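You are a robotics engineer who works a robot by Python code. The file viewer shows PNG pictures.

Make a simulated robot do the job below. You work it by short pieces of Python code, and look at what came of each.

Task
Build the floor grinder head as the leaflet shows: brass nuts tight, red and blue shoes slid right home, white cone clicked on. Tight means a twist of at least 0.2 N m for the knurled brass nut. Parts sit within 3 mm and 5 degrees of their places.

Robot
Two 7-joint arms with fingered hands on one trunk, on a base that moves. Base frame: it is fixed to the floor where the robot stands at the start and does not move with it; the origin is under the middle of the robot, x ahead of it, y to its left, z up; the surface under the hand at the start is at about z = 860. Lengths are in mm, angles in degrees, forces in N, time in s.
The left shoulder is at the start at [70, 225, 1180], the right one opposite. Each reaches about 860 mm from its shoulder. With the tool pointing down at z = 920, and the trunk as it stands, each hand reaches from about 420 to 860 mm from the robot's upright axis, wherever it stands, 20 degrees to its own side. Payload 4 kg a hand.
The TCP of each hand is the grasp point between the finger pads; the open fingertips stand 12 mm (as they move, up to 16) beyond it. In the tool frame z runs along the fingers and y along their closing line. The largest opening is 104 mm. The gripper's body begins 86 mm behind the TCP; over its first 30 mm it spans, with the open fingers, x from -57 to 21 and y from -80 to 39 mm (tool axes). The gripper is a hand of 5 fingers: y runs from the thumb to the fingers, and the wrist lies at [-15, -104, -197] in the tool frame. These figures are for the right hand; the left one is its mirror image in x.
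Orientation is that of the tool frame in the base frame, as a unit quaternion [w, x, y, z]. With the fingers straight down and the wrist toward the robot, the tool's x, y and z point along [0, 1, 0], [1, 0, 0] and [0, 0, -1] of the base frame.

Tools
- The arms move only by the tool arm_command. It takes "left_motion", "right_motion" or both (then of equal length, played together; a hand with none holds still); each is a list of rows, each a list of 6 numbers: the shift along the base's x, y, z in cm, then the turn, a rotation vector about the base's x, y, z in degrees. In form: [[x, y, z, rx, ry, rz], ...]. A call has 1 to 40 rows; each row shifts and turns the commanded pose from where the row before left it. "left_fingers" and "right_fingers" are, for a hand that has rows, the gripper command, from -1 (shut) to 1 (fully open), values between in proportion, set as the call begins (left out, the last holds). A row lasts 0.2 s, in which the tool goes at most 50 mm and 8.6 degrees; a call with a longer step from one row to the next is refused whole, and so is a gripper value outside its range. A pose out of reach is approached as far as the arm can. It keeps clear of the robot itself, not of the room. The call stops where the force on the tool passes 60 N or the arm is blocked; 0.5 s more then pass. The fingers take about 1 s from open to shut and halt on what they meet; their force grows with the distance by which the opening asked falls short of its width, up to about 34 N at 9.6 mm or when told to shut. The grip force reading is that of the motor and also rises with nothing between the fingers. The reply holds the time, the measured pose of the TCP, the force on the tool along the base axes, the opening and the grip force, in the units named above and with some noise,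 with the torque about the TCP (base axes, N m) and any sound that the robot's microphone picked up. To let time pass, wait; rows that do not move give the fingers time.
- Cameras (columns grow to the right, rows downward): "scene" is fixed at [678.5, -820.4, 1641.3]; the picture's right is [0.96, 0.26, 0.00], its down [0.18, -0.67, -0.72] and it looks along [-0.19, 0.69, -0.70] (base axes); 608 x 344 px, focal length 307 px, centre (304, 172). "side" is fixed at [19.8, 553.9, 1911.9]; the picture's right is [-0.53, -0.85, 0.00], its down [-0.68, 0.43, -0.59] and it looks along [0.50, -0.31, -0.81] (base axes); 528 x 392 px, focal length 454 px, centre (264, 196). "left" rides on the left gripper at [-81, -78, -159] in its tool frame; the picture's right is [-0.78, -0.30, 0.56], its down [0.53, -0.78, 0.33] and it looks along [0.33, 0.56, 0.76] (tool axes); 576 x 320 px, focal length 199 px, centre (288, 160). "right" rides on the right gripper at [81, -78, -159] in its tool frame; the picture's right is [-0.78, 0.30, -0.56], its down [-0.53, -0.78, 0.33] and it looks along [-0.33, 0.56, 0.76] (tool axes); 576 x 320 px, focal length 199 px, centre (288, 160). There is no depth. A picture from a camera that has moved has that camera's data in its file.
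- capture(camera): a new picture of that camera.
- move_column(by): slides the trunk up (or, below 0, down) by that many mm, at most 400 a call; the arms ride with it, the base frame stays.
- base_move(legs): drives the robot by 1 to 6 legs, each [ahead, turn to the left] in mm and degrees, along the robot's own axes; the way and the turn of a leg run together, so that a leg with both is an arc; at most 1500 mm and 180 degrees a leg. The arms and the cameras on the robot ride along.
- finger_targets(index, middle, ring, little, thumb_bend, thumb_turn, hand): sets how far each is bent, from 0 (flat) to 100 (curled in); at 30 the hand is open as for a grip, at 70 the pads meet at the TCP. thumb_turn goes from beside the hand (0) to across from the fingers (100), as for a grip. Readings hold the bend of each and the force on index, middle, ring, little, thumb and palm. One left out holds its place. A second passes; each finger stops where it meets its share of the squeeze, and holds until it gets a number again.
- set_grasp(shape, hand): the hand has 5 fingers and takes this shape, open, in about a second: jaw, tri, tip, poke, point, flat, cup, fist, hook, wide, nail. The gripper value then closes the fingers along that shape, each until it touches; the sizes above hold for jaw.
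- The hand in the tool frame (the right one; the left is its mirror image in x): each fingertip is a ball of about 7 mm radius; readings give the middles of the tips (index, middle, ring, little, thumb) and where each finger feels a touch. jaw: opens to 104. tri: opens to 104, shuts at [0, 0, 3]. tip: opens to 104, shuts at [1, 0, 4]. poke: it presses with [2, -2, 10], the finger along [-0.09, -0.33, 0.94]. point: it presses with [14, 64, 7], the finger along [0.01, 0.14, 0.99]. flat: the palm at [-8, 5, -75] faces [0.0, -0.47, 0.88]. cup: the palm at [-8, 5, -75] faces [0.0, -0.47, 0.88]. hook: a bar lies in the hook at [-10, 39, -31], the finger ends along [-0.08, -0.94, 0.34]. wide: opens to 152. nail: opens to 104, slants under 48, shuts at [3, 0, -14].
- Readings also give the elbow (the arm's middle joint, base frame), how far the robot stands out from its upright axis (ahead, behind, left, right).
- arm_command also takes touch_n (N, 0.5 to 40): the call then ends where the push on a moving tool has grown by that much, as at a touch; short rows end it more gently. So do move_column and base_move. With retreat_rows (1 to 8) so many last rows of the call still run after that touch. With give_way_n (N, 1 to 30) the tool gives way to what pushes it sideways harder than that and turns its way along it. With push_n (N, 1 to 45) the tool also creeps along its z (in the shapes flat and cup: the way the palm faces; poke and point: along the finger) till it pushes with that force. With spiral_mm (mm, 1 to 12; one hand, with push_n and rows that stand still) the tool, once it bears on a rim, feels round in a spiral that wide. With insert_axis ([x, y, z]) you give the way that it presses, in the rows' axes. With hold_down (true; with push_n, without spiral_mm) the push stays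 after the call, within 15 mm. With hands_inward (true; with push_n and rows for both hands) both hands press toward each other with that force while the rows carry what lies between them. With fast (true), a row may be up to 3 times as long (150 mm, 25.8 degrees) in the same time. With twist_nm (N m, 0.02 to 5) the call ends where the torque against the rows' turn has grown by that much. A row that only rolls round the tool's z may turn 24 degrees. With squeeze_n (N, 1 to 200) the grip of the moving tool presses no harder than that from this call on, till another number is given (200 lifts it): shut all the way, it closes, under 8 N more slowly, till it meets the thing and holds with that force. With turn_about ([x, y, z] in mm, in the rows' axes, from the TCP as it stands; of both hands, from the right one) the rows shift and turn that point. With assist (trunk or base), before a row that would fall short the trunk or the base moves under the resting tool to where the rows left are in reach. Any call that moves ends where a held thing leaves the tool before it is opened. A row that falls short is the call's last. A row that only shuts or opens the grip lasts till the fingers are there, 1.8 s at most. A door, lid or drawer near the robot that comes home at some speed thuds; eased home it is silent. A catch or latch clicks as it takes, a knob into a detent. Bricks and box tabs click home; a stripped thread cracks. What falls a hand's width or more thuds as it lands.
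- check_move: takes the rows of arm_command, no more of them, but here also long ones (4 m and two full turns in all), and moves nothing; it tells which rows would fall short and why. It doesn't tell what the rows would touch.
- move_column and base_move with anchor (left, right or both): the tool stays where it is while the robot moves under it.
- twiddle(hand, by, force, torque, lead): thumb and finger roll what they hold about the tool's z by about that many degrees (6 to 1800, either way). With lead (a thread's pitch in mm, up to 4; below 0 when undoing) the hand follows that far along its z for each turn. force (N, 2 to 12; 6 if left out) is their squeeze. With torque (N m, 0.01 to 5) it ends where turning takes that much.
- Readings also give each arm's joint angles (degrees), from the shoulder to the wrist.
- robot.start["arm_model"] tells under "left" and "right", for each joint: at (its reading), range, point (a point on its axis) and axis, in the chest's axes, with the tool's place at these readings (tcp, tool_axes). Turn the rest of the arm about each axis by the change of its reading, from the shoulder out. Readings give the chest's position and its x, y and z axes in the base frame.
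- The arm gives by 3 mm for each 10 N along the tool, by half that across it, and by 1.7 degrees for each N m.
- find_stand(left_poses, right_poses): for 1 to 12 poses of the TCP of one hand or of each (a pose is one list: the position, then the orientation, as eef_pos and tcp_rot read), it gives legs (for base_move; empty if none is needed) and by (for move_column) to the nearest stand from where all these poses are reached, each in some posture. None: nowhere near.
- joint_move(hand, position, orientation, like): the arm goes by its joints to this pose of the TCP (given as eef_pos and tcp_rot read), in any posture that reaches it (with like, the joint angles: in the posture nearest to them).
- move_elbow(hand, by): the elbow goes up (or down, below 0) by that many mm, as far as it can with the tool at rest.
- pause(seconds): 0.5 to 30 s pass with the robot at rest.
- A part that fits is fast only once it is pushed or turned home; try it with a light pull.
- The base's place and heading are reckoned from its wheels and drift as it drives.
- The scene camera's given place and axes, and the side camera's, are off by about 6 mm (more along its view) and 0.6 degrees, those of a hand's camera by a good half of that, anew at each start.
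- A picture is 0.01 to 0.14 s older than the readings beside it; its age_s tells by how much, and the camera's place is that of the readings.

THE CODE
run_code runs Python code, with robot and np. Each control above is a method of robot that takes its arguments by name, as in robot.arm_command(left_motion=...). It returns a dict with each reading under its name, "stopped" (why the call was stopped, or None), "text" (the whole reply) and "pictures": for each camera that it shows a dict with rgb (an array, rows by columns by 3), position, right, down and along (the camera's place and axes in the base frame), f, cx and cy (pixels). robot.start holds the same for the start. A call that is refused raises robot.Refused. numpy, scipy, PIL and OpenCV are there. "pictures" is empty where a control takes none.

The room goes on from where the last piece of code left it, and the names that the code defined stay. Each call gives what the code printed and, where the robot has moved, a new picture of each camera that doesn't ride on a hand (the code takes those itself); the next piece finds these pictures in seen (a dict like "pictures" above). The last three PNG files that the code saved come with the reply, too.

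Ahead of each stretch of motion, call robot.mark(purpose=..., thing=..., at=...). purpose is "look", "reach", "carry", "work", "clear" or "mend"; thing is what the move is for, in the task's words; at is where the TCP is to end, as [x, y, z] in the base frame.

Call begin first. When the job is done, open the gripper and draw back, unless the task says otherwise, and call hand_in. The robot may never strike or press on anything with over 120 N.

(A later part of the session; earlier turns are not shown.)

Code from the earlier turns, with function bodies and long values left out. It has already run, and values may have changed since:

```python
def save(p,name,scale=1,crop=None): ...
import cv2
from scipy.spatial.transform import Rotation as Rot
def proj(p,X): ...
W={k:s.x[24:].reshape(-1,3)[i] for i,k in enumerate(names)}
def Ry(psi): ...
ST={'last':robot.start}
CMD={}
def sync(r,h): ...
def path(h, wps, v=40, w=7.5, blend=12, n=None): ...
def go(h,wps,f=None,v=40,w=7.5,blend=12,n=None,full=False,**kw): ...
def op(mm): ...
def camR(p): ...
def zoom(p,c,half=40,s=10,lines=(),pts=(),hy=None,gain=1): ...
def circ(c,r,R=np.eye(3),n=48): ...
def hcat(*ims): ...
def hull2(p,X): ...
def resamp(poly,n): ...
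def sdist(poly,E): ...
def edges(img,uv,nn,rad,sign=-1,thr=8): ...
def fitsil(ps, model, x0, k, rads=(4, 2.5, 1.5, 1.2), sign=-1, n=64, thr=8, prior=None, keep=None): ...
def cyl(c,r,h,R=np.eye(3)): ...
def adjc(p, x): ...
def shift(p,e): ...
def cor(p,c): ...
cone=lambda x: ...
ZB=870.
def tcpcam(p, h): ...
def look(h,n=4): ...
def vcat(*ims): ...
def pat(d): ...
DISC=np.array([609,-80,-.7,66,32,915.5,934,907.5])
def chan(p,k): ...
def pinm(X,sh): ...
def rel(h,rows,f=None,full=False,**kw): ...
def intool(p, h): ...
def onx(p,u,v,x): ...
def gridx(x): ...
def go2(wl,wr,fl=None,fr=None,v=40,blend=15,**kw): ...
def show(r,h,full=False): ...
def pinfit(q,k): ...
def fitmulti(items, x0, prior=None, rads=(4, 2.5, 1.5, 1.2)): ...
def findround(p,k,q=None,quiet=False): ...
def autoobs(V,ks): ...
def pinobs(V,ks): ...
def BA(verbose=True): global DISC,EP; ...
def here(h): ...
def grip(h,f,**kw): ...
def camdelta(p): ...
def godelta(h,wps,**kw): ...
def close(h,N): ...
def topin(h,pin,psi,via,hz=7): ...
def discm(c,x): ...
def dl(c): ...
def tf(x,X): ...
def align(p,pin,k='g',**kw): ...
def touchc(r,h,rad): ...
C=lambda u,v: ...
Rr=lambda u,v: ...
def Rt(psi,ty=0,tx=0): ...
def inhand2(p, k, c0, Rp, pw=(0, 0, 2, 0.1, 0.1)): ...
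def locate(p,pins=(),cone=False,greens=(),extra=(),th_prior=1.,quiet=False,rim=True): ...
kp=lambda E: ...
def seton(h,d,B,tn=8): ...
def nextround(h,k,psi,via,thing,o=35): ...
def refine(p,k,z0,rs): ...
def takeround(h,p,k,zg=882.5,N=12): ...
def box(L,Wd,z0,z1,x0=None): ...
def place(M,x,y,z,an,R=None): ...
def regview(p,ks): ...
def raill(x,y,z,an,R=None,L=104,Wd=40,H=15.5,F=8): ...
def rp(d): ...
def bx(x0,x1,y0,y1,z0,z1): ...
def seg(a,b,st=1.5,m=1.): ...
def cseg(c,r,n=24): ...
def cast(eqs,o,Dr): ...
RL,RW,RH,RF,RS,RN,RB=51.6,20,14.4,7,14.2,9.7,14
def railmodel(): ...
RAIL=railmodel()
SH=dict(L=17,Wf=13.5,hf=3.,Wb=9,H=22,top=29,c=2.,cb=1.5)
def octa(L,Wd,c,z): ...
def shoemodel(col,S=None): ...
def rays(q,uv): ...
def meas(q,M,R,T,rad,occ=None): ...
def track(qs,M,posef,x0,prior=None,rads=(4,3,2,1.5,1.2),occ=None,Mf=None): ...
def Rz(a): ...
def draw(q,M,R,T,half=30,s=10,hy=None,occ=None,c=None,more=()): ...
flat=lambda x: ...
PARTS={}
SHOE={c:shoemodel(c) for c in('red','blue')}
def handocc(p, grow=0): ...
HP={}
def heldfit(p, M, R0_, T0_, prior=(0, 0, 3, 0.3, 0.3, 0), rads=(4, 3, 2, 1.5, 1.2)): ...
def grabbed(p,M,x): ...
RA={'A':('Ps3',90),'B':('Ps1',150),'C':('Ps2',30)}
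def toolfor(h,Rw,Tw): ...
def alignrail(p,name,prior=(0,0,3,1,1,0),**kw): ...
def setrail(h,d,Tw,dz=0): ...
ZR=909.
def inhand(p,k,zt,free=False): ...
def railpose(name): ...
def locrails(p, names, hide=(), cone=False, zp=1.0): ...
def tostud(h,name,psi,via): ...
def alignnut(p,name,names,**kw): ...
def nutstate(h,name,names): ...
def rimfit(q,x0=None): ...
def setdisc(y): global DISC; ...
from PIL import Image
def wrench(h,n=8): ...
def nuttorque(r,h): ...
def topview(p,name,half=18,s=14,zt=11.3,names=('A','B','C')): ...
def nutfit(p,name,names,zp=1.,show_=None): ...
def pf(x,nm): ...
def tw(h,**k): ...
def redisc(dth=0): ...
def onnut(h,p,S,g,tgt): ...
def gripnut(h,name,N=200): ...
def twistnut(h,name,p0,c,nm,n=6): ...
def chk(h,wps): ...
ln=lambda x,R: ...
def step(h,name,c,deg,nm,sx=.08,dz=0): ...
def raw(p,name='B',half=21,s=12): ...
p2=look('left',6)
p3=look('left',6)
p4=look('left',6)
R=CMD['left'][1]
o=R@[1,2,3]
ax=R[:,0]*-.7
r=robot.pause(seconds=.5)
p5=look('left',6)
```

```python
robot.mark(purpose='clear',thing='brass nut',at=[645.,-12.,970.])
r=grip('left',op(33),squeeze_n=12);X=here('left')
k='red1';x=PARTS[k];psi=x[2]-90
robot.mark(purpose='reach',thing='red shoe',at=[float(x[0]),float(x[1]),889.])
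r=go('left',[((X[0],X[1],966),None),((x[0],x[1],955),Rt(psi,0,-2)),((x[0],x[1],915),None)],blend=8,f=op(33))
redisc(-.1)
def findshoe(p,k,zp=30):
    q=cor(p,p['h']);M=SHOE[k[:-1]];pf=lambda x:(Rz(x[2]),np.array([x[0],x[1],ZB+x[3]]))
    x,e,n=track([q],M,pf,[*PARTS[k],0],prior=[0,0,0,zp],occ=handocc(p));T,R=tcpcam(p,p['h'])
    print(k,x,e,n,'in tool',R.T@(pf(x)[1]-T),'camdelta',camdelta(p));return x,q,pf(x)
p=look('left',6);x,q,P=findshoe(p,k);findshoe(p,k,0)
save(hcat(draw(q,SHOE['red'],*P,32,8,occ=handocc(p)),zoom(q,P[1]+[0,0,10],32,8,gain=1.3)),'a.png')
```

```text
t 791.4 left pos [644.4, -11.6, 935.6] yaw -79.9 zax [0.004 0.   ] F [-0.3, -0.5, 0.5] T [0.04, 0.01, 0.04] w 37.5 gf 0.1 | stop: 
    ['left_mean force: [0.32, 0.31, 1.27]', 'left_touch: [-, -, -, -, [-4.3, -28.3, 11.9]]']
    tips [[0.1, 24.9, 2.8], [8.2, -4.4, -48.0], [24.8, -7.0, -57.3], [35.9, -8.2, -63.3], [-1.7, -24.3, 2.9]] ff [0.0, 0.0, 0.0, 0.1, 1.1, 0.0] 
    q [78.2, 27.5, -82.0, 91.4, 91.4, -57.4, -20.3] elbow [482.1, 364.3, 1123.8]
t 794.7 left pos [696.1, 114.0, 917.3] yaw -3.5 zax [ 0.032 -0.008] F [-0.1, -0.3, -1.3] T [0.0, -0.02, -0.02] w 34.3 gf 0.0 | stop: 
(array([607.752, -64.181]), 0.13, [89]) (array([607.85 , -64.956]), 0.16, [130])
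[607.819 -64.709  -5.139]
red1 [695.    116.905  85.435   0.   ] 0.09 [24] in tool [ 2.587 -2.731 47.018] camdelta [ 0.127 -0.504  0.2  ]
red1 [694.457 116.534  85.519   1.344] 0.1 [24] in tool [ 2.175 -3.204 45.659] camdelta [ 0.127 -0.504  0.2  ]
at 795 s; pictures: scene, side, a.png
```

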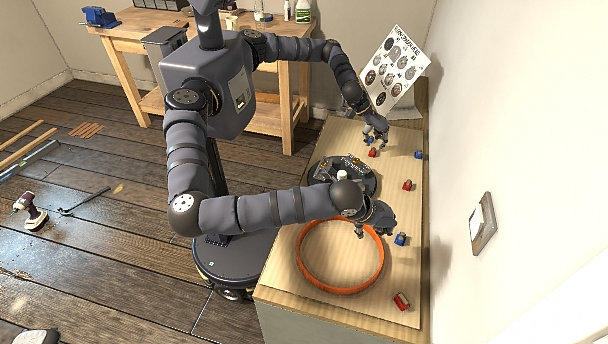

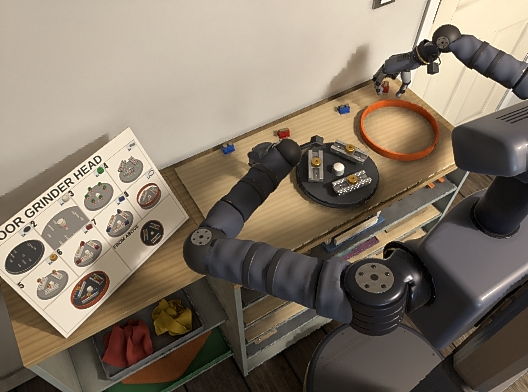

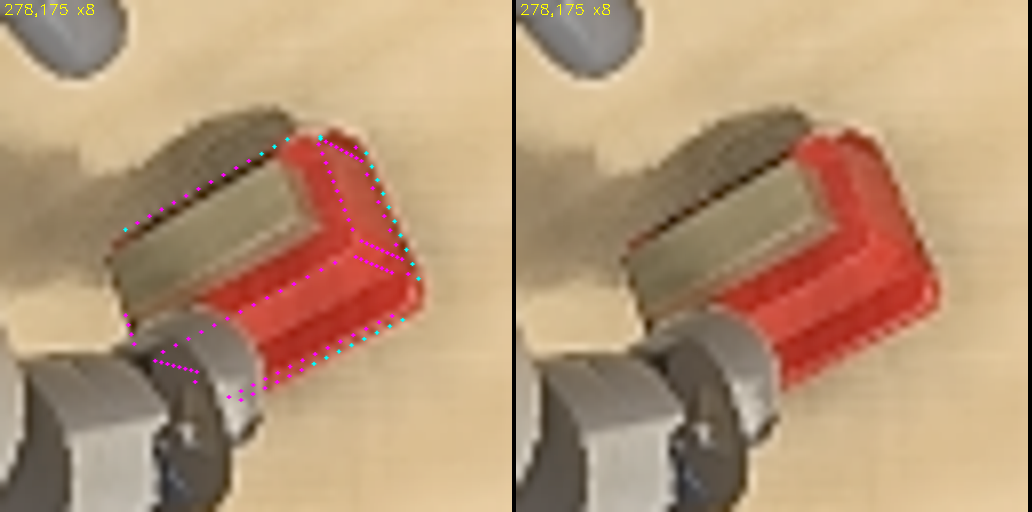

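```python
def takeshoe(h,p,k,off,psi,zr=888.5,N=10,tilt=-2):
    x,q,P=findshoe(p,k);T,R=tcpcam(p,h);Rg=Rt(psi,0,tilt);r=ST['last']
    d=P[1]+[0,0,16]-Rg@[off[0],off[1],3]-T;d[2]=zr-(r[h+'_eef_pos'][2]+T[2])/2;sync(r,h)
    godelta(h,[((d[0],d[1],d[2]*.4),Rg),(d,None)],v=10,blend=3)
    p0=look(h,6);x,q,P=findshoe(p0,k);PARTS[k]=x[:3]
    return p0,x,q,P
p0,x,q,P=takeshoe('left',p,'red1',(-4,-1),-4.5)
save(hcat(draw(q,SHOE['red'],*P,32,8,occ=handocc(p0)),zoom(q,P[1]+[0,0,10],32,8,gain=1.3)),'a.png');findshoe(p0,'red1',0)
```

```text
red1 [695.    116.905  85.435   0.   ] 0.09 [24] in tool [ 2.587 -2.731 47.018] camdelta [ 0.127 -0.504  0.2  ]
t 796.2 left pos [696.6, 120.0, 888.2] yaw -4.6 zax [0.038 0.003] F [-0.7, -0.4, 0.4] T [-0.03, -0.03, 0.0] w 34.3 gf 0.0 | stop: 
red1 [694.585 116.693  85.953  -0.   ] 0.1 [20] in tool [-4.631 -3.333 16.054] camdelta [-1.032 -1.011  2.002]
red1 [695.618 117.391  86.195  -2.325] 0.08 [20] in tool [-3.865 -2.451 18.419] camdelta [-1.032 -1.011  2.002]
at 796 s; pictures: scene, side, a.png
```

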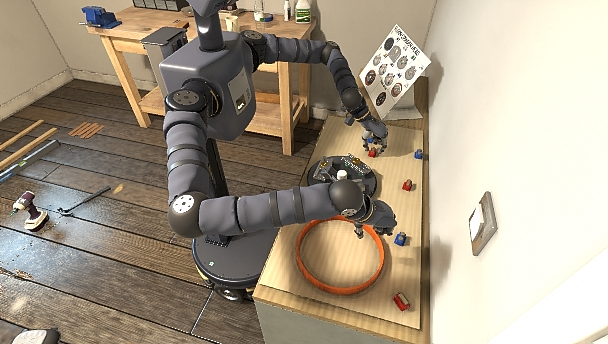

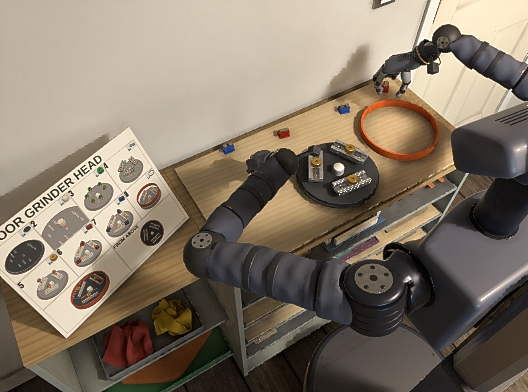

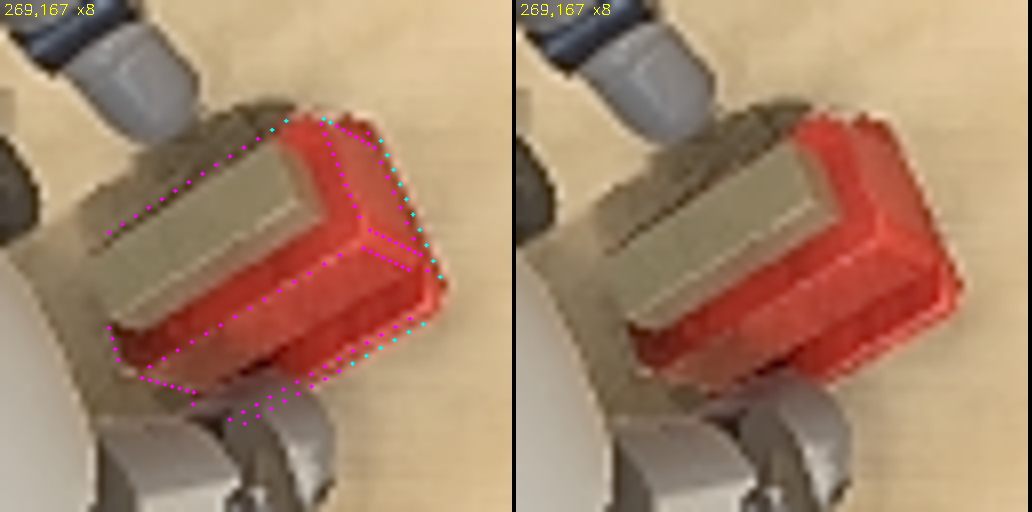

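```python
from scipy.ndimage import gaussian_filter
def shoesol(col,S):
    sol=[np.vstack([octa(S['L'],S['Wf'],S['c'],0),octa(S['L'],S['Wf'],S['c'],S['hf'])]),np.vstack([octa(S['L'],S['Wb'],S['cb'],S['hf']-1),octa(S['L'],S['Wb'],S['cb'],S['H'])])]
    if col=='red': sol+=[bx(-S['tl'],S['tl'],-S['tw'],S['tw'],S['H']-1,S['top'])]
    else: sol+=[np.vstack([circ([x,0,z],S['br'],n=16)[:-1] for z in(S['H']-1,S['top'])]) for x in(-S['bx'],S['bx'])]
    return sol
def prism_eq(V):
    n=len(V)//2;A=V[:n];z0,z1=V[0,2],V[n,2];c=A[:,:2].mean(0);A=A[np.argsort(np.arctan2(A[:,1]-c[1],A[:,0]-c[0])+1e-3)];E=[[0,0,-1,min(z0,z1)],[0,0,1,-max(z0,z1)]]
    for i in range(n):
        t=A[(i+1)%n]-A[i];m=np.array([t[1],-t[0],0])/np.linalg.norm(t[:2]);E.append([*m,-m@A[i]])
    return np.array(E,float)
def faces(eqs,o,Dr):
    best=np.full(len(Dr),np.inf);idx=np.full(len(Dr),-1);k=0
    for E in eqs:
        den=Dr@E[:,:3].T;num=-(E[:,:3]@o+E[:,3])
        with np.errstate(divide='ignore',invalid='ignore'): t=num/den
        a=np.where(den<0,t,-np.inf);j=a.argmax(1);t0=a.max(1);t1=np.where(den>0,t,np.inf).min(1)
        hit=(t0<t1)&(t0<best)&(t0>0);best[hit]=t0[hit];idx[hit]=k+j[hit];k+=len(E)
    return idx,k
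def sortv(V):
    V=np.array(V);return V[np.argsort(V[:,2],kind='stable')]
class Syn:
    def __init__(s,q,col,R,T,S,occ,blur,ss=4):
        s.col,s.blur,s.ss,s.q=col,blur,ss,q;uv=proj(q,np.vstack(shoesol(col,S))@R.T+T)
        x0,y0=np.maximum(np.floor(uv.min(0)).astype(int)-6,0);x1,y1=np.minimum(np.ceil(uv.max(0)).astype(int)+6,q['rgb'].shape[1::-1]);s.o=(x0,y0);s.sh=(y1-y0,x1-x0)
        U,V=np.meshgrid(x0+(np.arange((x1-x0)*ss)+.5)/ss,y0+(np.arange((y1-y0)*ss)+.5)/ss)
        J=np.random.RandomState(0).rand(U.size,2)-.5;s.D=rays(q,np.c_[U.ravel(),V.ravel()]+J/ss)
        s.im=q['rgb'][y0:y1,x0:x1].astype(float);U,V=np.meshgrid(np.arange(x0,x1)+.5,np.arange(y0,y1)+.5)
        s.hid=occ(np.c_[U.ravel(),V.ravel()]).reshape(s.sh) if occ else np.zeros(s.sh,bool);s.prep(R,T,S)
    def cover(s,R,T,S):
        idx,k=faces([prism_eq(sortv(v)) for v in shoesol(s.col,S)],R.T@(s.q['position']-T),s.D@R);H,Wd=s.sh;ss=s.ss
        pix=(np.arange(H*ss)[:,None]//ss*Wd+np.arange(Wd*ss)[None]//ss).ravel()
        C=np.bincount(pix*(k+1)+idx+1,minlength=H*Wd*(k+1)).reshape(H,Wd,k+1)/ss**2
        return gaussian_filter(C,(s.blur,s.blur,0))
    def prep(s,R,T,S):
        C=s.cover(R,T,S);m=(C[...,0]<.97).astype(np.uint8);md=cv2.dilate(m,np.ones((3,3),np.uint8))
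        s.bg=cv2.inpaint(s.im.astype(np.uint8),md,2,cv2.INPAINT_NS).astype(float);s.use=(md>0)&~s.hid;s.w=np.ones(s.use.sum())
        for i in range(3): s.w=1/np.sqrt(1+(np.abs(s.res(R,T,S,True)).max(1)/14)**2)
    def res(s,R,T,S,raw=False,img=False):
        C=s.cover(R,T,S);A=C[s.use][:,1:];b=(s.im-C[...,:1]*s.bg)[s.use];Aw=A*s.w[:,None];k=A.shape[1]
        col=np.linalg.solve(Aw.T@Aw+.05*np.eye(k),Aw.T@(b*s.w[:,None])+.05*np.median(s.im[s.use],0))
        if img: return np.clip(C[...,1:]@col+C[...,:1]*s.bg,0,255).astype(np.uint8)
        r=A@col-b;return r if raw else (r*s.w[:,None]).ravel()/10
def synfit(sy,fun,x0,prior,steps,it=7):
    # fun(x,i) gives R,T,S for picture i
    x=np.array(x0,float);x0=x.copy();prior=np.array(prior,float);steps=np.array(steps,float)
    F=lambda x:np.concatenate([s.res(*fun(x,i)) for i,s in enumerate(sy)])
    for k in range(it):
        for i,s in enumerate(sy): s.prep(*fun(x,i))
        r=F(x);J=np.stack([(F(x+e)-F(x-e))/(2*e.sum()) for e in np.diag(steps)],1)
        Hs=J.T@J+np.diag(prior**2);dx=-np.linalg.solve(Hs,J.T@r+prior**2*(x-x0));x=x+dx*(1.4 if k<it-2 else 1)
    return x,round(float(np.sqrt(np.mean(r**2))*10),1),np.sqrt(np.diag(np.linalg.inv(Hs)))*3
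def synshow(s,R,T,S,z=8):
    a=s.im.astype(np.uint8);b=s.res(R,T,S,img=True);b[s.hid]=b[s.hid]//2
    return hcat(*[np.array(Image.fromarray(v).resize((v.shape[1]*z,v.shape[0]*z),Image.BICUBIC)) for v in(a,b)])
S0=dict(SH,tl=14,tw=4.5,br=6,bx=9)
pp=[p,p0];qs=[cor(v,'left') for v in pp];BL={'left':.45,'right':1.1}
keys=['Wf','Wb','H','top','tl','tw','hf','c','cb']
def fun(x,i):
    S=dict(S0,**{k:S0[k]+x[7+j] for j,k in enumerate(keys)});return Rz(x[0]),np.array(x[1+3*i:4+3*i]),S
x0=np.r_[86,695,116.9,870,694.6,116.7,869,np.zeros(9)]
sy=[Syn(q_,'red',*fun(x0,i),handocc(v),.45) for i,(q_,v) in enumerate(zip(qs,pp))]
x,e,sd=synfit(sy,fun,x0,[0,0,0,3,0,0,3]+[2]*9,[.4]+[.2]*15,10);print(x[:7],e,fun(x,0)[2],sd)
save(vcat(*[synshow(s,*fun(x,i)) for i,s in enumerate(sy)]),'a.png')
```

```text
[ 86.715 694.511 116.74  869.991 694.978 117.008 868.387] 6.2 {'L': 17.4, 'Wf': np.float64(13.395605928639066), 'hf': np.float64(4.496678401142475), 'Wb': np.float64(8.436554320096255), 'H': np.float64(18.038597107375296), 'top': np.float64(24.553393141183395), 'c': np.float64(2.0912988567588533), 'cb': np.float64(1.3578908185752208), 'tl': np.float64(13.919301625847936), 'tw': np.float64(4.449328099309263), 'br': 6, 'bx': 9} [0.317 0.173 0.122 0.336 0.164 0.119 0.312 0.137 0.126 0.296 0.346 0.194 0.136 0.33  0.256 0.258]
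at 796 s; pictures: a.png
```

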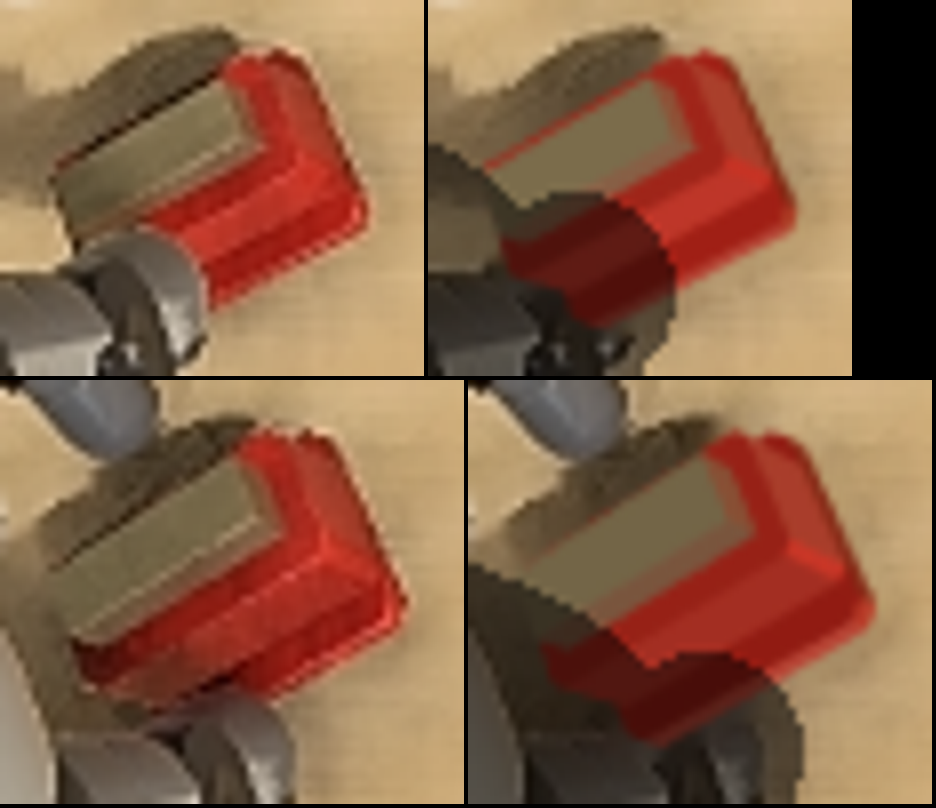

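```python
SS=dict(L=17.4,Wf=13.45,hf=4.2,Wb=8.5,H=18,top=24.5,c=2.1,cb=1.4,tl=13.9,tw=4.45,br=6,bx=9)
def shoefit(p,col,R0_,T0_,prior=(0,0,0,3,3,0),it=6):
    # pose in the tool frame; changes along and about the shoe's own axes
    h=p['h'];o=intool(p,h);fun=lambda x,i=0:(R0_@Rot.from_rotvec(np.radians(x[3:6])).as_matrix(),T0_+R0_@x[:3],SS)
    s=Syn(o,col,*fun(np.zeros(6)),lambda uv:handocc(p)(uv,True),BL[h]);x,e,sd=synfit([s],fun,np.zeros(6),prior,[.25]*3+[.6]*3,it);R,T,_=fun(x)
    return R,T,x,e,sd,s
def onboard(p,k,prior=(0,0,1,30,30,0)):
    h=p['h'];T,R=tcpcam(p,h);T=T+[0,0,camdelta(p)[2]/2];Rw,Tw=flat(PARTS[k])
    Rp,Tp,x,e,sd,s=shoefit(p,k[:-1],R.T@Rw,R.T@(Tw-T),prior,8);print(k,'in tool',Tp,x,e,sd[:3]);return Rp,Tp,s
Rp,Tp,s=onboard(p0,'red1')
d=CMD['left'][1]@(Tp-[-4.5,-1.3,20.3]);print(d)
r=godelta('left',[(d,None)],v=3)
r=close('left',10);r=robot.pause(seconds=.5);ST['last']=r;show(r,'left',True)
p=look('left',6);Rp,Tp,s=onboard(p,'red1');HP['left']=(Rp,Tp);save(synshow(s,Rp,Tp,SS),'a.png');print(Rp)
```

```text
red1 in tool [-4.158 -2.756 18.151] [ 0.478 -0.664 -1.069  0.006  0.007  0.675] 6.0 [0.119 0.188 0.299]
[-1.498  0.461  2.097]
t 796.7 left pos [694.6, 121.2, 890.3] yaw -4.6 zax [0.038 0.003] F [-0.3, 0.1, -0.9] T [-0.02, 0.0, 0.01] w 34.3 gf 0.0 | stop: 
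t 798.2 left pos [694.8, 121.2, 890.1] yaw -4.6 zax [0.038 0.003] F [0.6, 0.6, 0.2] T [-0.01, 0.01, 0.03] w 15.1 gf 9.7 | stop: 
    ['left_mean force: [-0.05, 0.09, 0.02]', 'left_touch: [[-1.1, 8.6, 4.1], -, -, -, [-0.1, -9.8, 3.9]]']
    tips [[-1.1, 12.9, 4.5], [8.4, -2.8, -49.1], [24.1, -7.7, -57.5], [35.9, -7.9, -64.2], [-0.7, -16.2, 3.3]] ff [7.1, 0.0, 0.0, 0.1, 7.1, 0.1] 
    q [75.2, 39.5, -88.5, 106.0, 39.9, -69.5, 70.4] elbow [445.0, 419.5, 1111.7]
t 798.7 left pos [694.7, 121.2, 890.2] yaw -4.6 zax [0.038 0.003] F [-0.2, 0.1, 0.2] T [-0.02, -0.03, 0.03] w 13.1 gf 10.0 | stop: 
    ['left_mean force: [-0.28, 0.1, 0.44]', 'left_touch: [[-1.3, 7.2, 4.5], -, -, -, [-0.8, -10.3, 2.9]]']
    tips [[-1.1, 12.9, 4.5], [8.6, -3.0, -52.2], [24.3, -7.1, -61.3], [36.3, -7.0, -67.1], [0.1, -15.4, 3.6]] ff [9.4, 0.0, 0.1, 0.0, 9.4, 0.0] 
    q [75.2, 39.5, -88.5, 106.0, 39.9, -69.5, 70.4] elbow [445.0, 419.0, 1112.0]
red1 in tool [-4.289 -0.781 21.103] [ 0.883 -0.376 -1.021  0.008  0.007 -0.59 ] 6.3 [0.13  0.184 0.319]
[[ 1.     0.002  0.007]
 [ 0.002 -0.999  0.04 ]
 [ 0.007 -0.04  -0.999]]
at 799 s; pictures: scene, side, a.png
```

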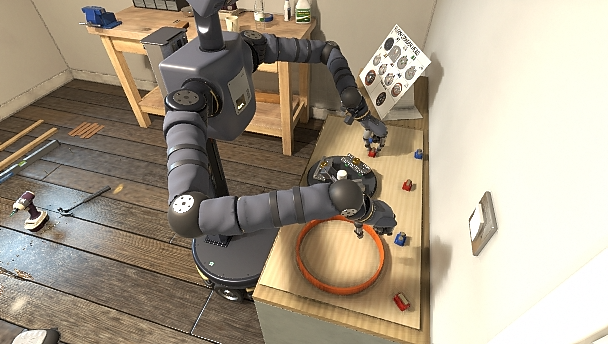

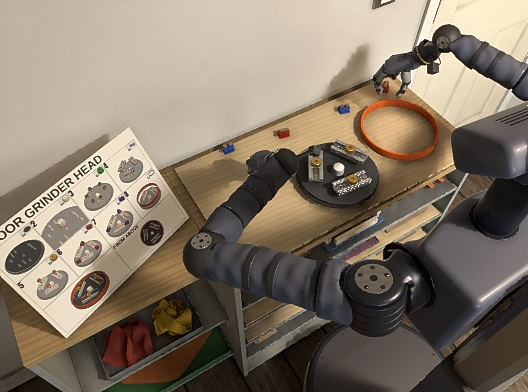

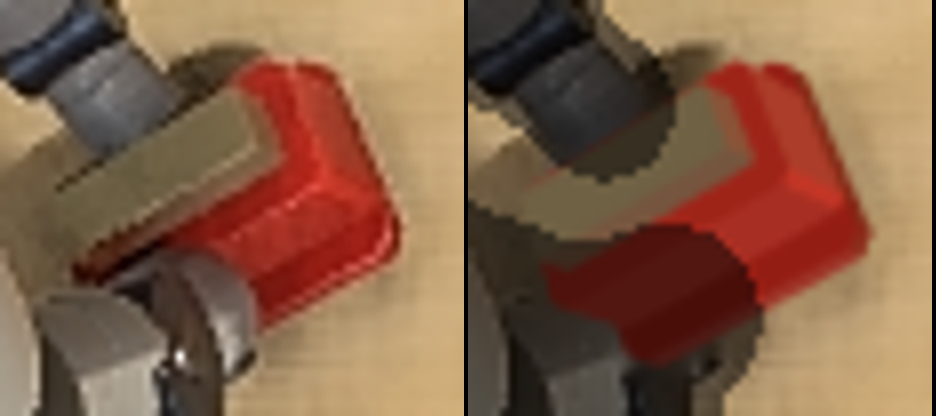

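```python
def entry(name,col):
    st,an=RA[name];a=an+DISC[2]+.2+{'A':0,'B':180,'C':180}[name]+(180 if col=='blue' else 0);u=np.array([np.cos(np.radians(a)),np.sin(np.radians(a)),0]);return np.r_[W[st][:2],ZR+RF],u,a
def shoepose(h,name,col,s,psi,dz=.3):
    S,u,a=entry(name,col);Rp,Tp=HP[h];ax=Ry(psi)@Rp[:,0]
    return toolfor(h,Rz(a if ax@u>0 else a+180),S+u*s+[0,0,dz])
def toentry(h,name,col,psi,via=(),gap=5,zc=962):
    X,R=shoepose(h,name,col,RL+SS['L']+gap,psi);X0=here(h);S,u,a=entry(name,col)
    robot.mark(purpose='carry',thing=col+' shoe',at=[float(v) for v in shoepose(h,name,col,RB+SS['L'],psi)[0]])
    go(h,[((X0[0],X0[1],zc-8),None)]+list(via)+[((*(X+u*4)[:2],zc),R),(X+u*2+[0,0,6],None),(X,None)],blend=6)
    return look(h,6)
def alignshoe(p,name,col,prior=(0,0,1.5,1,.5,0),names=('A','B','C'),hide=()):
    h=p['h'];Rp,Tp,x,e,sd,s=shoefit(p,col,*HP[h],prior);T,R=tcpcam(p,h);Rw=R@Rp;Tw=T+R@Tp
    hid=[np.vstack(shoesol(col,SS))@Rw.T+Tw]+[cyl([*W[RA[n][0]][:2],935],12.5,12) for n in 'ABC']+[np.vstack(shoesol(c,SS))@Rz(entry(n,c)[2]).T+entry(n,c)[0]+entry(n,c)[1]*31.5 for n,c in DONE]
    y,q,RP,occ=locrails(p,list(names),hide=hid);Rr,Tr=RP[name];u=entry(name,col)[1]
    if Rr[:,0]@u<0: Rr=Rr@Rz(180)
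    Rs=Rw if Rw[:,0]@u>0 else Rw@Rz(180);c=Rr.T@(Tw-Tr)-[0,0,RF];rv=np.degrees(Rot.from_matrix(Rr.T@Rs).as_rotvec());nose=Rr.T@(Tw-Rs[:,0]*SS['L']-Tr)-[RL,0,RF]
    print('held change',x,e,'\n centre (along,side,up)',c,'nose',nose,'turn',rv)
    a=draw(q,RAIL,*RP[name],60,7,56,occ=occ,c=(288+(30 if h=='left' else -30),195));b=synshow(s,Rp,Tp,SS,5);save(vcat(a,b),'a.png')
    return c,nose,rv,Rr
DONE=[]
p=toentry('left','A','red',-5);c,nose,rv,Rr=alignshoe(p,'A','red')
```

```text
t 800.8 left pos [547.3, 21.0, 935.4] yaw -4.6 zax [0.038 0.003] F [-1.1, 0.7, -1.5] T [0.0, -0.02, 0.02] w 14.2 gf 10.0 | stop: 
locrails [-0.779  0.537  0.312 -0.057  0.082  0.128] 0.31 89 [237, 205, 220]
held change [-0.509  0.205  0.337 -0.929 -1.437  1.474] 6.7 
 centre (along,side,up) [74.747 -0.334 -1.52 ] nose [ 5.761 -0.83  -1.951] turn [-0.886 -1.435  1.624]
at 801 s; pictures: scene, side, a.png
```

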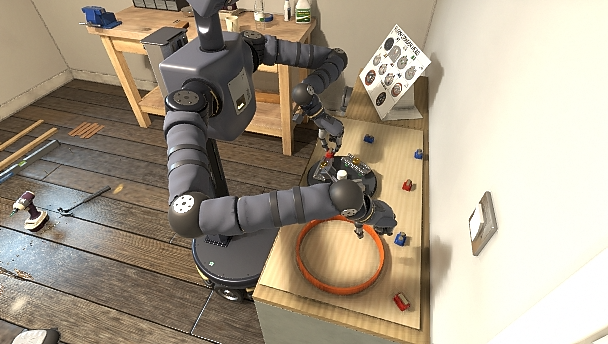

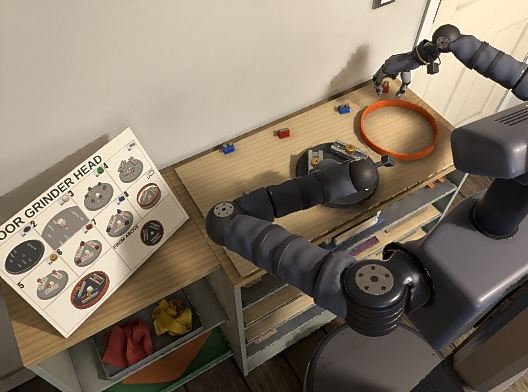

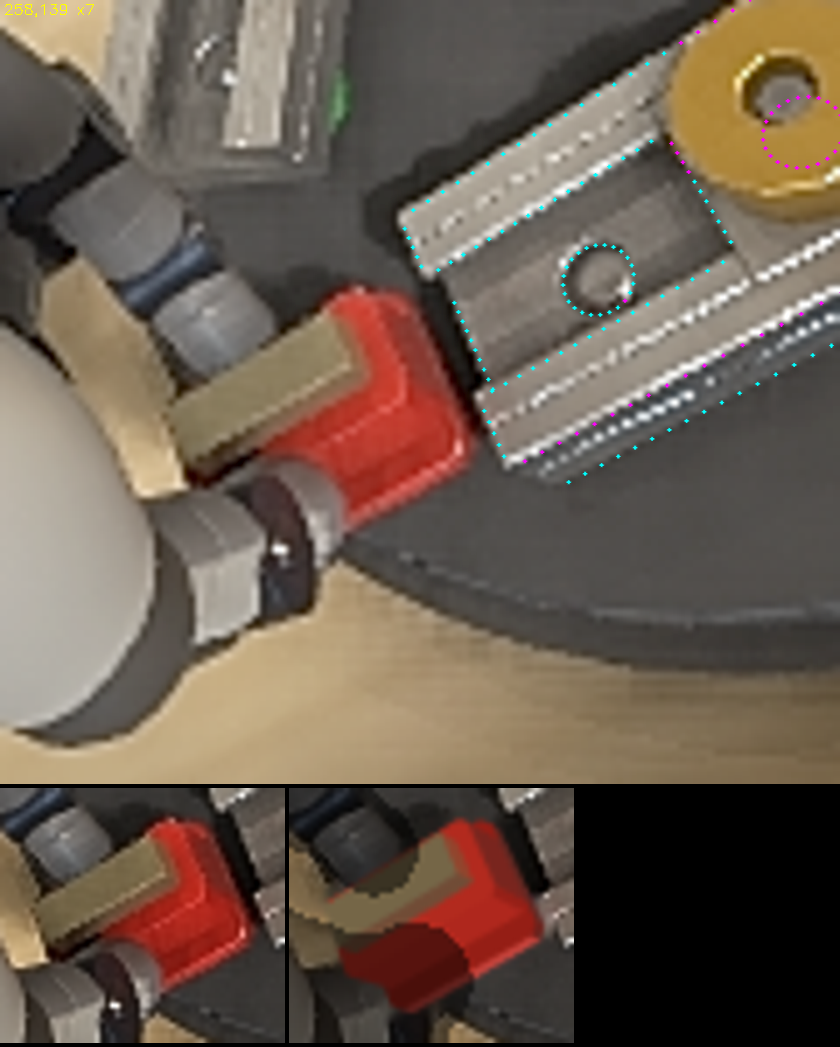

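```python
robot.mark(purpose='work',thing='red shoe',at=[543.,-24.,937.])
u=Rr[:,0];w=Rr[:,1]
r=rel('left',[[*(-1.5*u+.7*w)[:2],2.0,0,0,-1.2]]+[[*(-2*u)[:2],0]]*7,touch_n=6,full=True)
p=look('left',6);c,nose,rv,Rr=alignshoe(p,'A','red')
```

```text
t 802.9 left pos [546.4, 3.8, 939.3] yaw -5.7 zax [0.04  0.004] F [1.8, 1.0, -0.5] T [0.03, -0.03, 0.02] w 14.3 gf 9.8 | stop: 
    ['left_touch: [[-0.5, 9.2, 3.3], -, -, -, [-0.2, -8.7, 2.3]]']
    tips [[-0.8, 11.7, 3.3], [9.0, -1.8, -59.8], [25.1, -4.6, -65.2], [37.2, -5.4, -71.3], [-0.4, -12.9, 2.3]] ff [8.4, 0.1, 0.0, 0.1, 7.4, 0.1] 
    q [78.3, 22.4, -89.4, 127.0, 39.9, -98.5, 94.3] elbow [493.1, 333.0, 1119.0]
locrails [-1.464  0.114 -0.603  0.053  0.008  0.237] 0.28 88 [214, 171, 228]
held change [-0.089  0.687  1.134  0.319 -3.369  1.109] 7.3 
 centre (along,side,up) [59.263  1.002  2.518] nose [-9.707  0.937  1.529] turn [ 0.413 -3.257  0.226]
at 803 s; pictures: scene, side, a.png
```

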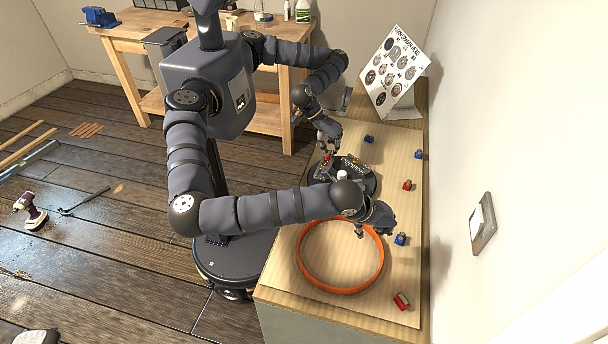

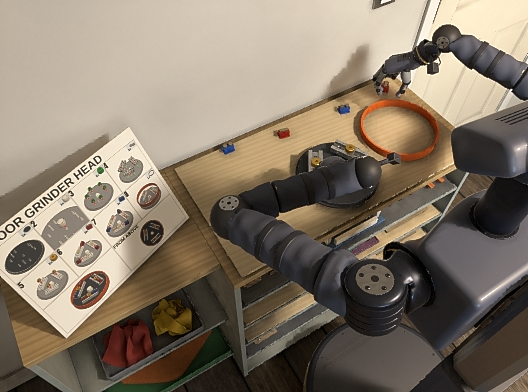

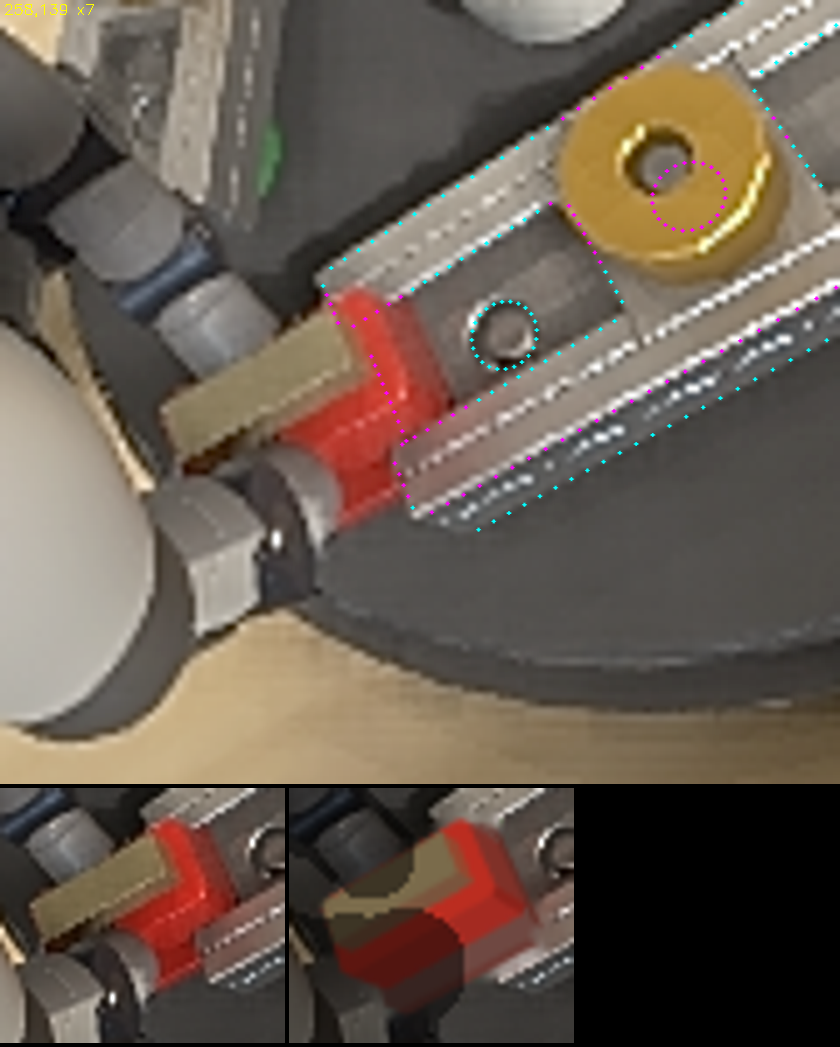

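```python
u=Rr[:,0];w=Rr[:,1]
r=rel('left',[[*(-3.5*u-.25*w)[:2],-.3]]*3+[[*(-3.5*u)[:2],0]]*4+[[*(-1.5*u)[:2],0]]*6,touch_n=9,full=True)
p=look('left',6);c,nose,rv,Rr=alignshoe(p,'A','red')
```

```text
t 806.0 left pos [544.7, -25.7, 938.5] yaw -5.3 zax [0.04  0.007] F [-0.8, 6.7, 0.5] T [0.0, -0.03, -0.01] w 12.4 gf 10.1 | stop: 
    ['left_touch: [[-1.2, 8.9, 4.3], -, -, -, [1.9, -9.3, 2.5]]']
    tips [[-1.2, 12.5, 3.3], [9.0, -1.8, -59.8], [25.1, -4.6, -65.2], [37.2, -5.4, -71.3], [2.3, -12.9, 2.2]] ff [6.9, 0.1, 0.0, 0.1, 8.0, 0.0] 
    q [77.7, 16.2, -89.2, 122.9, 39.7, -100.6, 95.4] elbow [500.8, 298.7, 1112.0]
locrails [-0.768 -0.409 -0.808  0.155 -0.229  0.463] 0.29 73 [153, 136, 227]
held change [ 0.138  0.104  0.083 -0.65   1.33   1.406] 7.0 
 centre (along,side,up) [29.848 -0.695  1.059] nose [-39.145  -0.865   1.464] turn [-0.25   1.325  0.563]
at 806 s; pictures: scene, side, a.png
```

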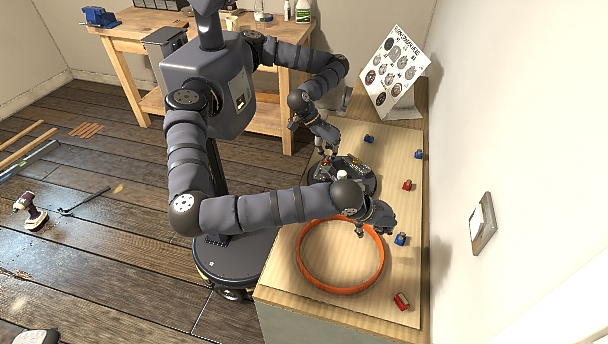

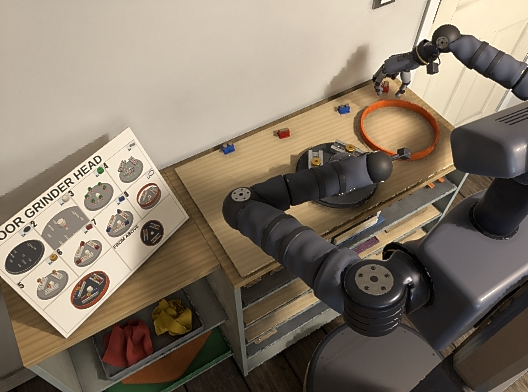

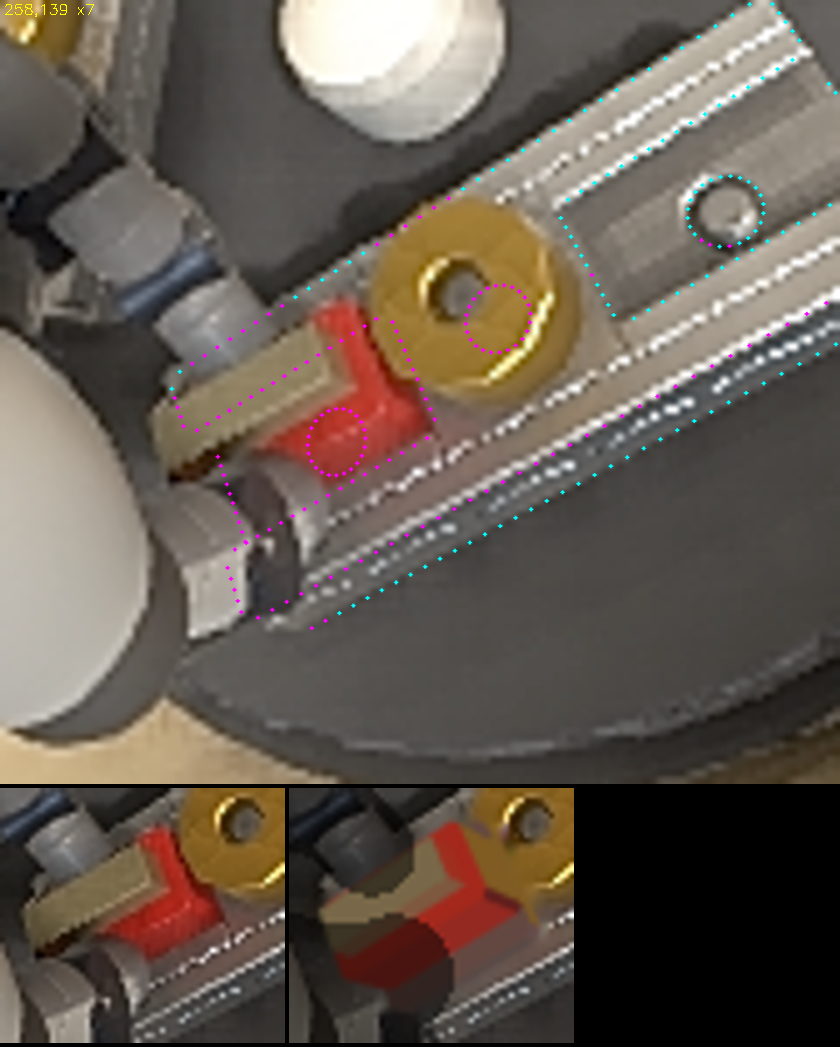

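```python
u=Rr[:,0];pa=p
r=rel('left',[[*(-.8*u)[:2],0]]*4+[[0]*3]*2,touch_n=4.5,full=True)
pb=look('left',6);c,nose,rv,Rr=alignshoe(pb,'A','red')
save(hcat(zoom(pa,(310,190),36,7,gain=1.2),zoom(pb,(310,190),36,7,gain=1.2)),'a.png')
```

```text
t 807.3 left pos [545.0, -29.7, 938.6] yaw -5.4 zax [0.04  0.007] F [-1.1, 7.5, 1.2] T [0.03, -0.01, 0.02] w 11.9 gf 10.5 | stop: 
    ['left_mean force: [-0.79, 8.74, 1.19]', 'left_touch: [[-0.9, 8.5, 3.8], -, -, -, [1.9, -10.4, 2.7]]']
    tips [[-1.2, 12.5, 3.3], [9.0, -1.8, -59.8], [25.1, -4.6, -65.2], [37.2, -5.4, -71.3], [2.3, -12.9, 2.2]] ff [7.1, 0.0, 0.1, 0.1, 8.9, 0.0] 
    q [77.7, 15.6, -89.2, 122.5, 39.6, -100.7, 95.4] elbow [500.8, 295.6, 1111.2]
locrails [-0.645 -1.152  0.088  0.201 -0.208  0.39 ] 0.27 76 [148, 134, 225]
held change [-1.582  0.158  0.011 -0.832  8.364  1.21 ] 7.3 
 centre (along,side,up) [24.726 -0.55   0.842] nose [-44.087  -0.658   3.369] turn [-0.481  8.346  0.393]
at 807 s; pictures: scene, side, a.png
```

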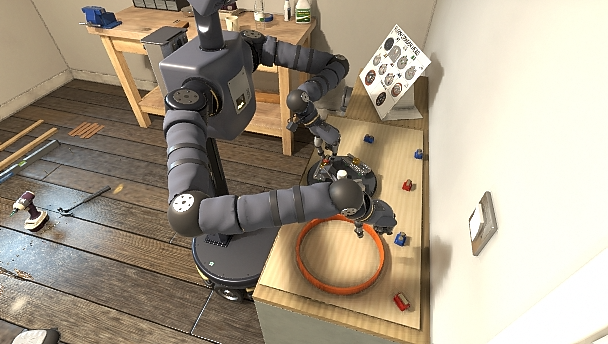

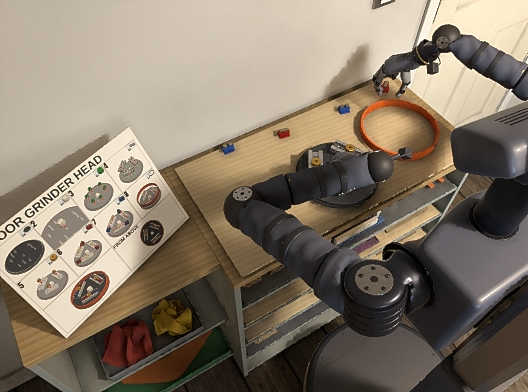

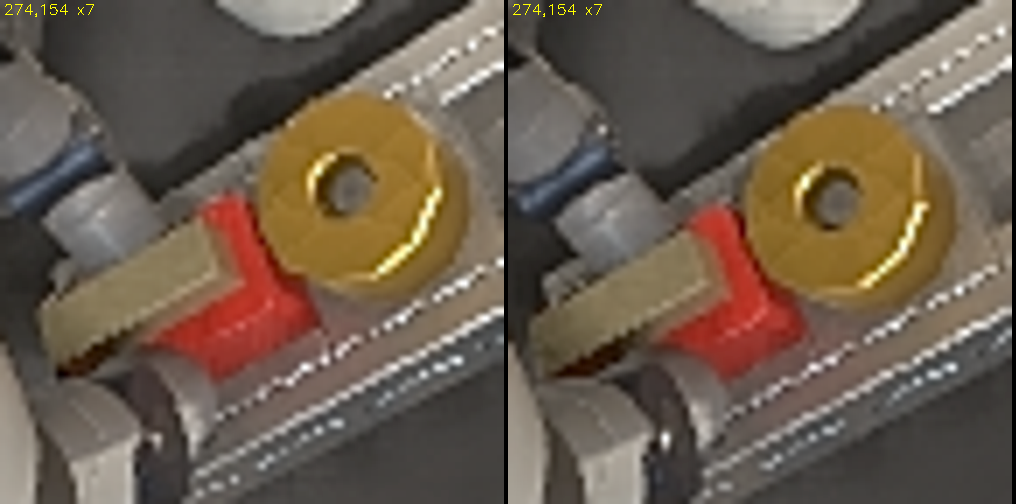

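```python
r=rel('left',[[*(1.2*u)[:2],0]]*3+[[0]*3])
r=rel('left',[[*(.9*u)[:2],0]]*5+[[0]*3]*2,touch_n=4,full=True)
pc=look('left',6)
save(hcat(zoom(pb,(310,190),36,7,gain=1.2),zoom(pc,(310,190),36,7,gain=1.2)),'a.png')
```

```text
t 808.2 left pos [543.8, -28.2, 937.6] yaw -5.5 zax [0.04  0.004] F [0.3, 4.0, 0.1] T [0.04, 0.0, -0.05] w 10.9 gf 10.1 | stop: 
t 810.0 left pos [543.9, -25.4, 936.9] yaw -5.8 zax [0.038 0.005] F [-0.7, -1.8, 0.1] T [0.02, 0.03, -0.02] w 11.1 gf 10.2 | stop: 
    ['left_mean force: [-0.04, -1.06, 0.09]', 'left_touch: [[-0.4, 9.2, 4.0], -, -, -, [-2.1, -8.5, 3.5]]']
    tips [[-1.2, 12.5, 3.3], [9.0, -1.8, -59.8], [25.1, -4.6, -65.2], [37.2, -5.4, -71.3], [-2.3, -13.4, 3.8]] ff [8.6, 0.0, 0.0, 0.0, 8.3, 0.1] 
    q [77.5, 16.9, -89.1, 123.6, 39.4, -100.0, 95.0] elbow [502.1, 306.4, 1108.4]
at 810 s; pictures: scene, side, a.png
```

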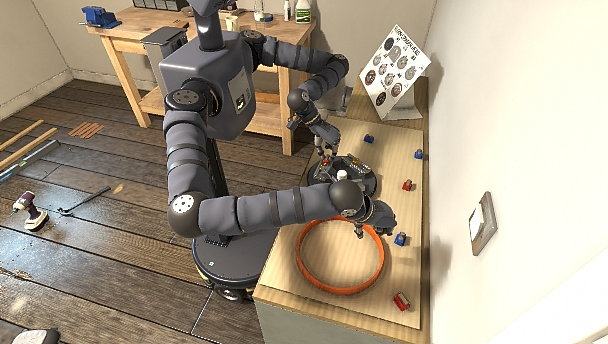

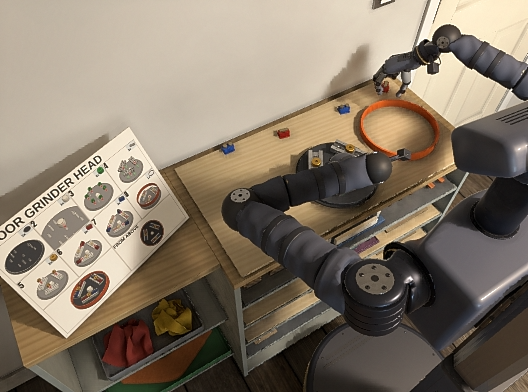

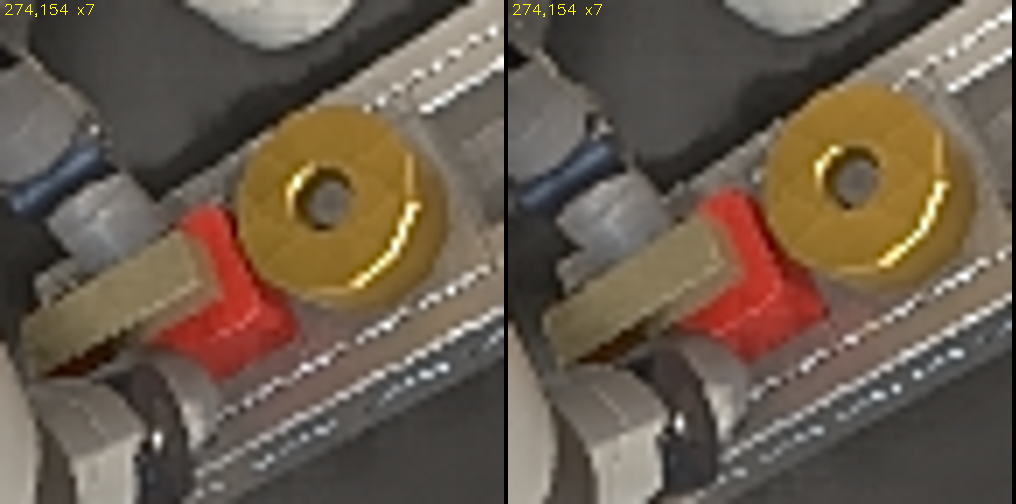

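```python
r=rel('left',[[*(1.0*u)[:2],0]]*4+[[0]*3]*2,touch_n=3.5,full=True)
pd_=look('left',6)
save(hcat(zoom(pc,(310,190),36,7,gain=1.2),zoom(pd_,(310,190),36,7,gain=1.2)),'a.png')
```

```text
t 811.4 left pos [545.6, -19.3, 938.0] yaw -5.8 zax [0.04  0.001] F [-0.4, -0.4, -2.1] T [-0.01, -0.02, -0.04] w 11.1 gf 9.2 | stop: 
    ['left_mean force: [-1.0, -0.26, -0.48]', 'left_touch: [[-1.2, 9.4, 4.6], -, -, -, [-0.9, -9.1, 2.9]]']
    tips [[-1.2, 12.5, 3.3], [9.0, -1.8, -59.8], [25.1, -4.6, -65.2], [37.2, -5.4, -71.3], [-2.3, -13.4, 3.8]] ff [7.6, 0.0, 0.0, 0.0, 7.9, 0.1] 
    q [77.5, 17.8, -88.9, 124.1, 39.5, -99.9, 94.7] elbow [499.1, 309.8, 1114.6]
at 811 s; pictures: scene, side, a.png
```

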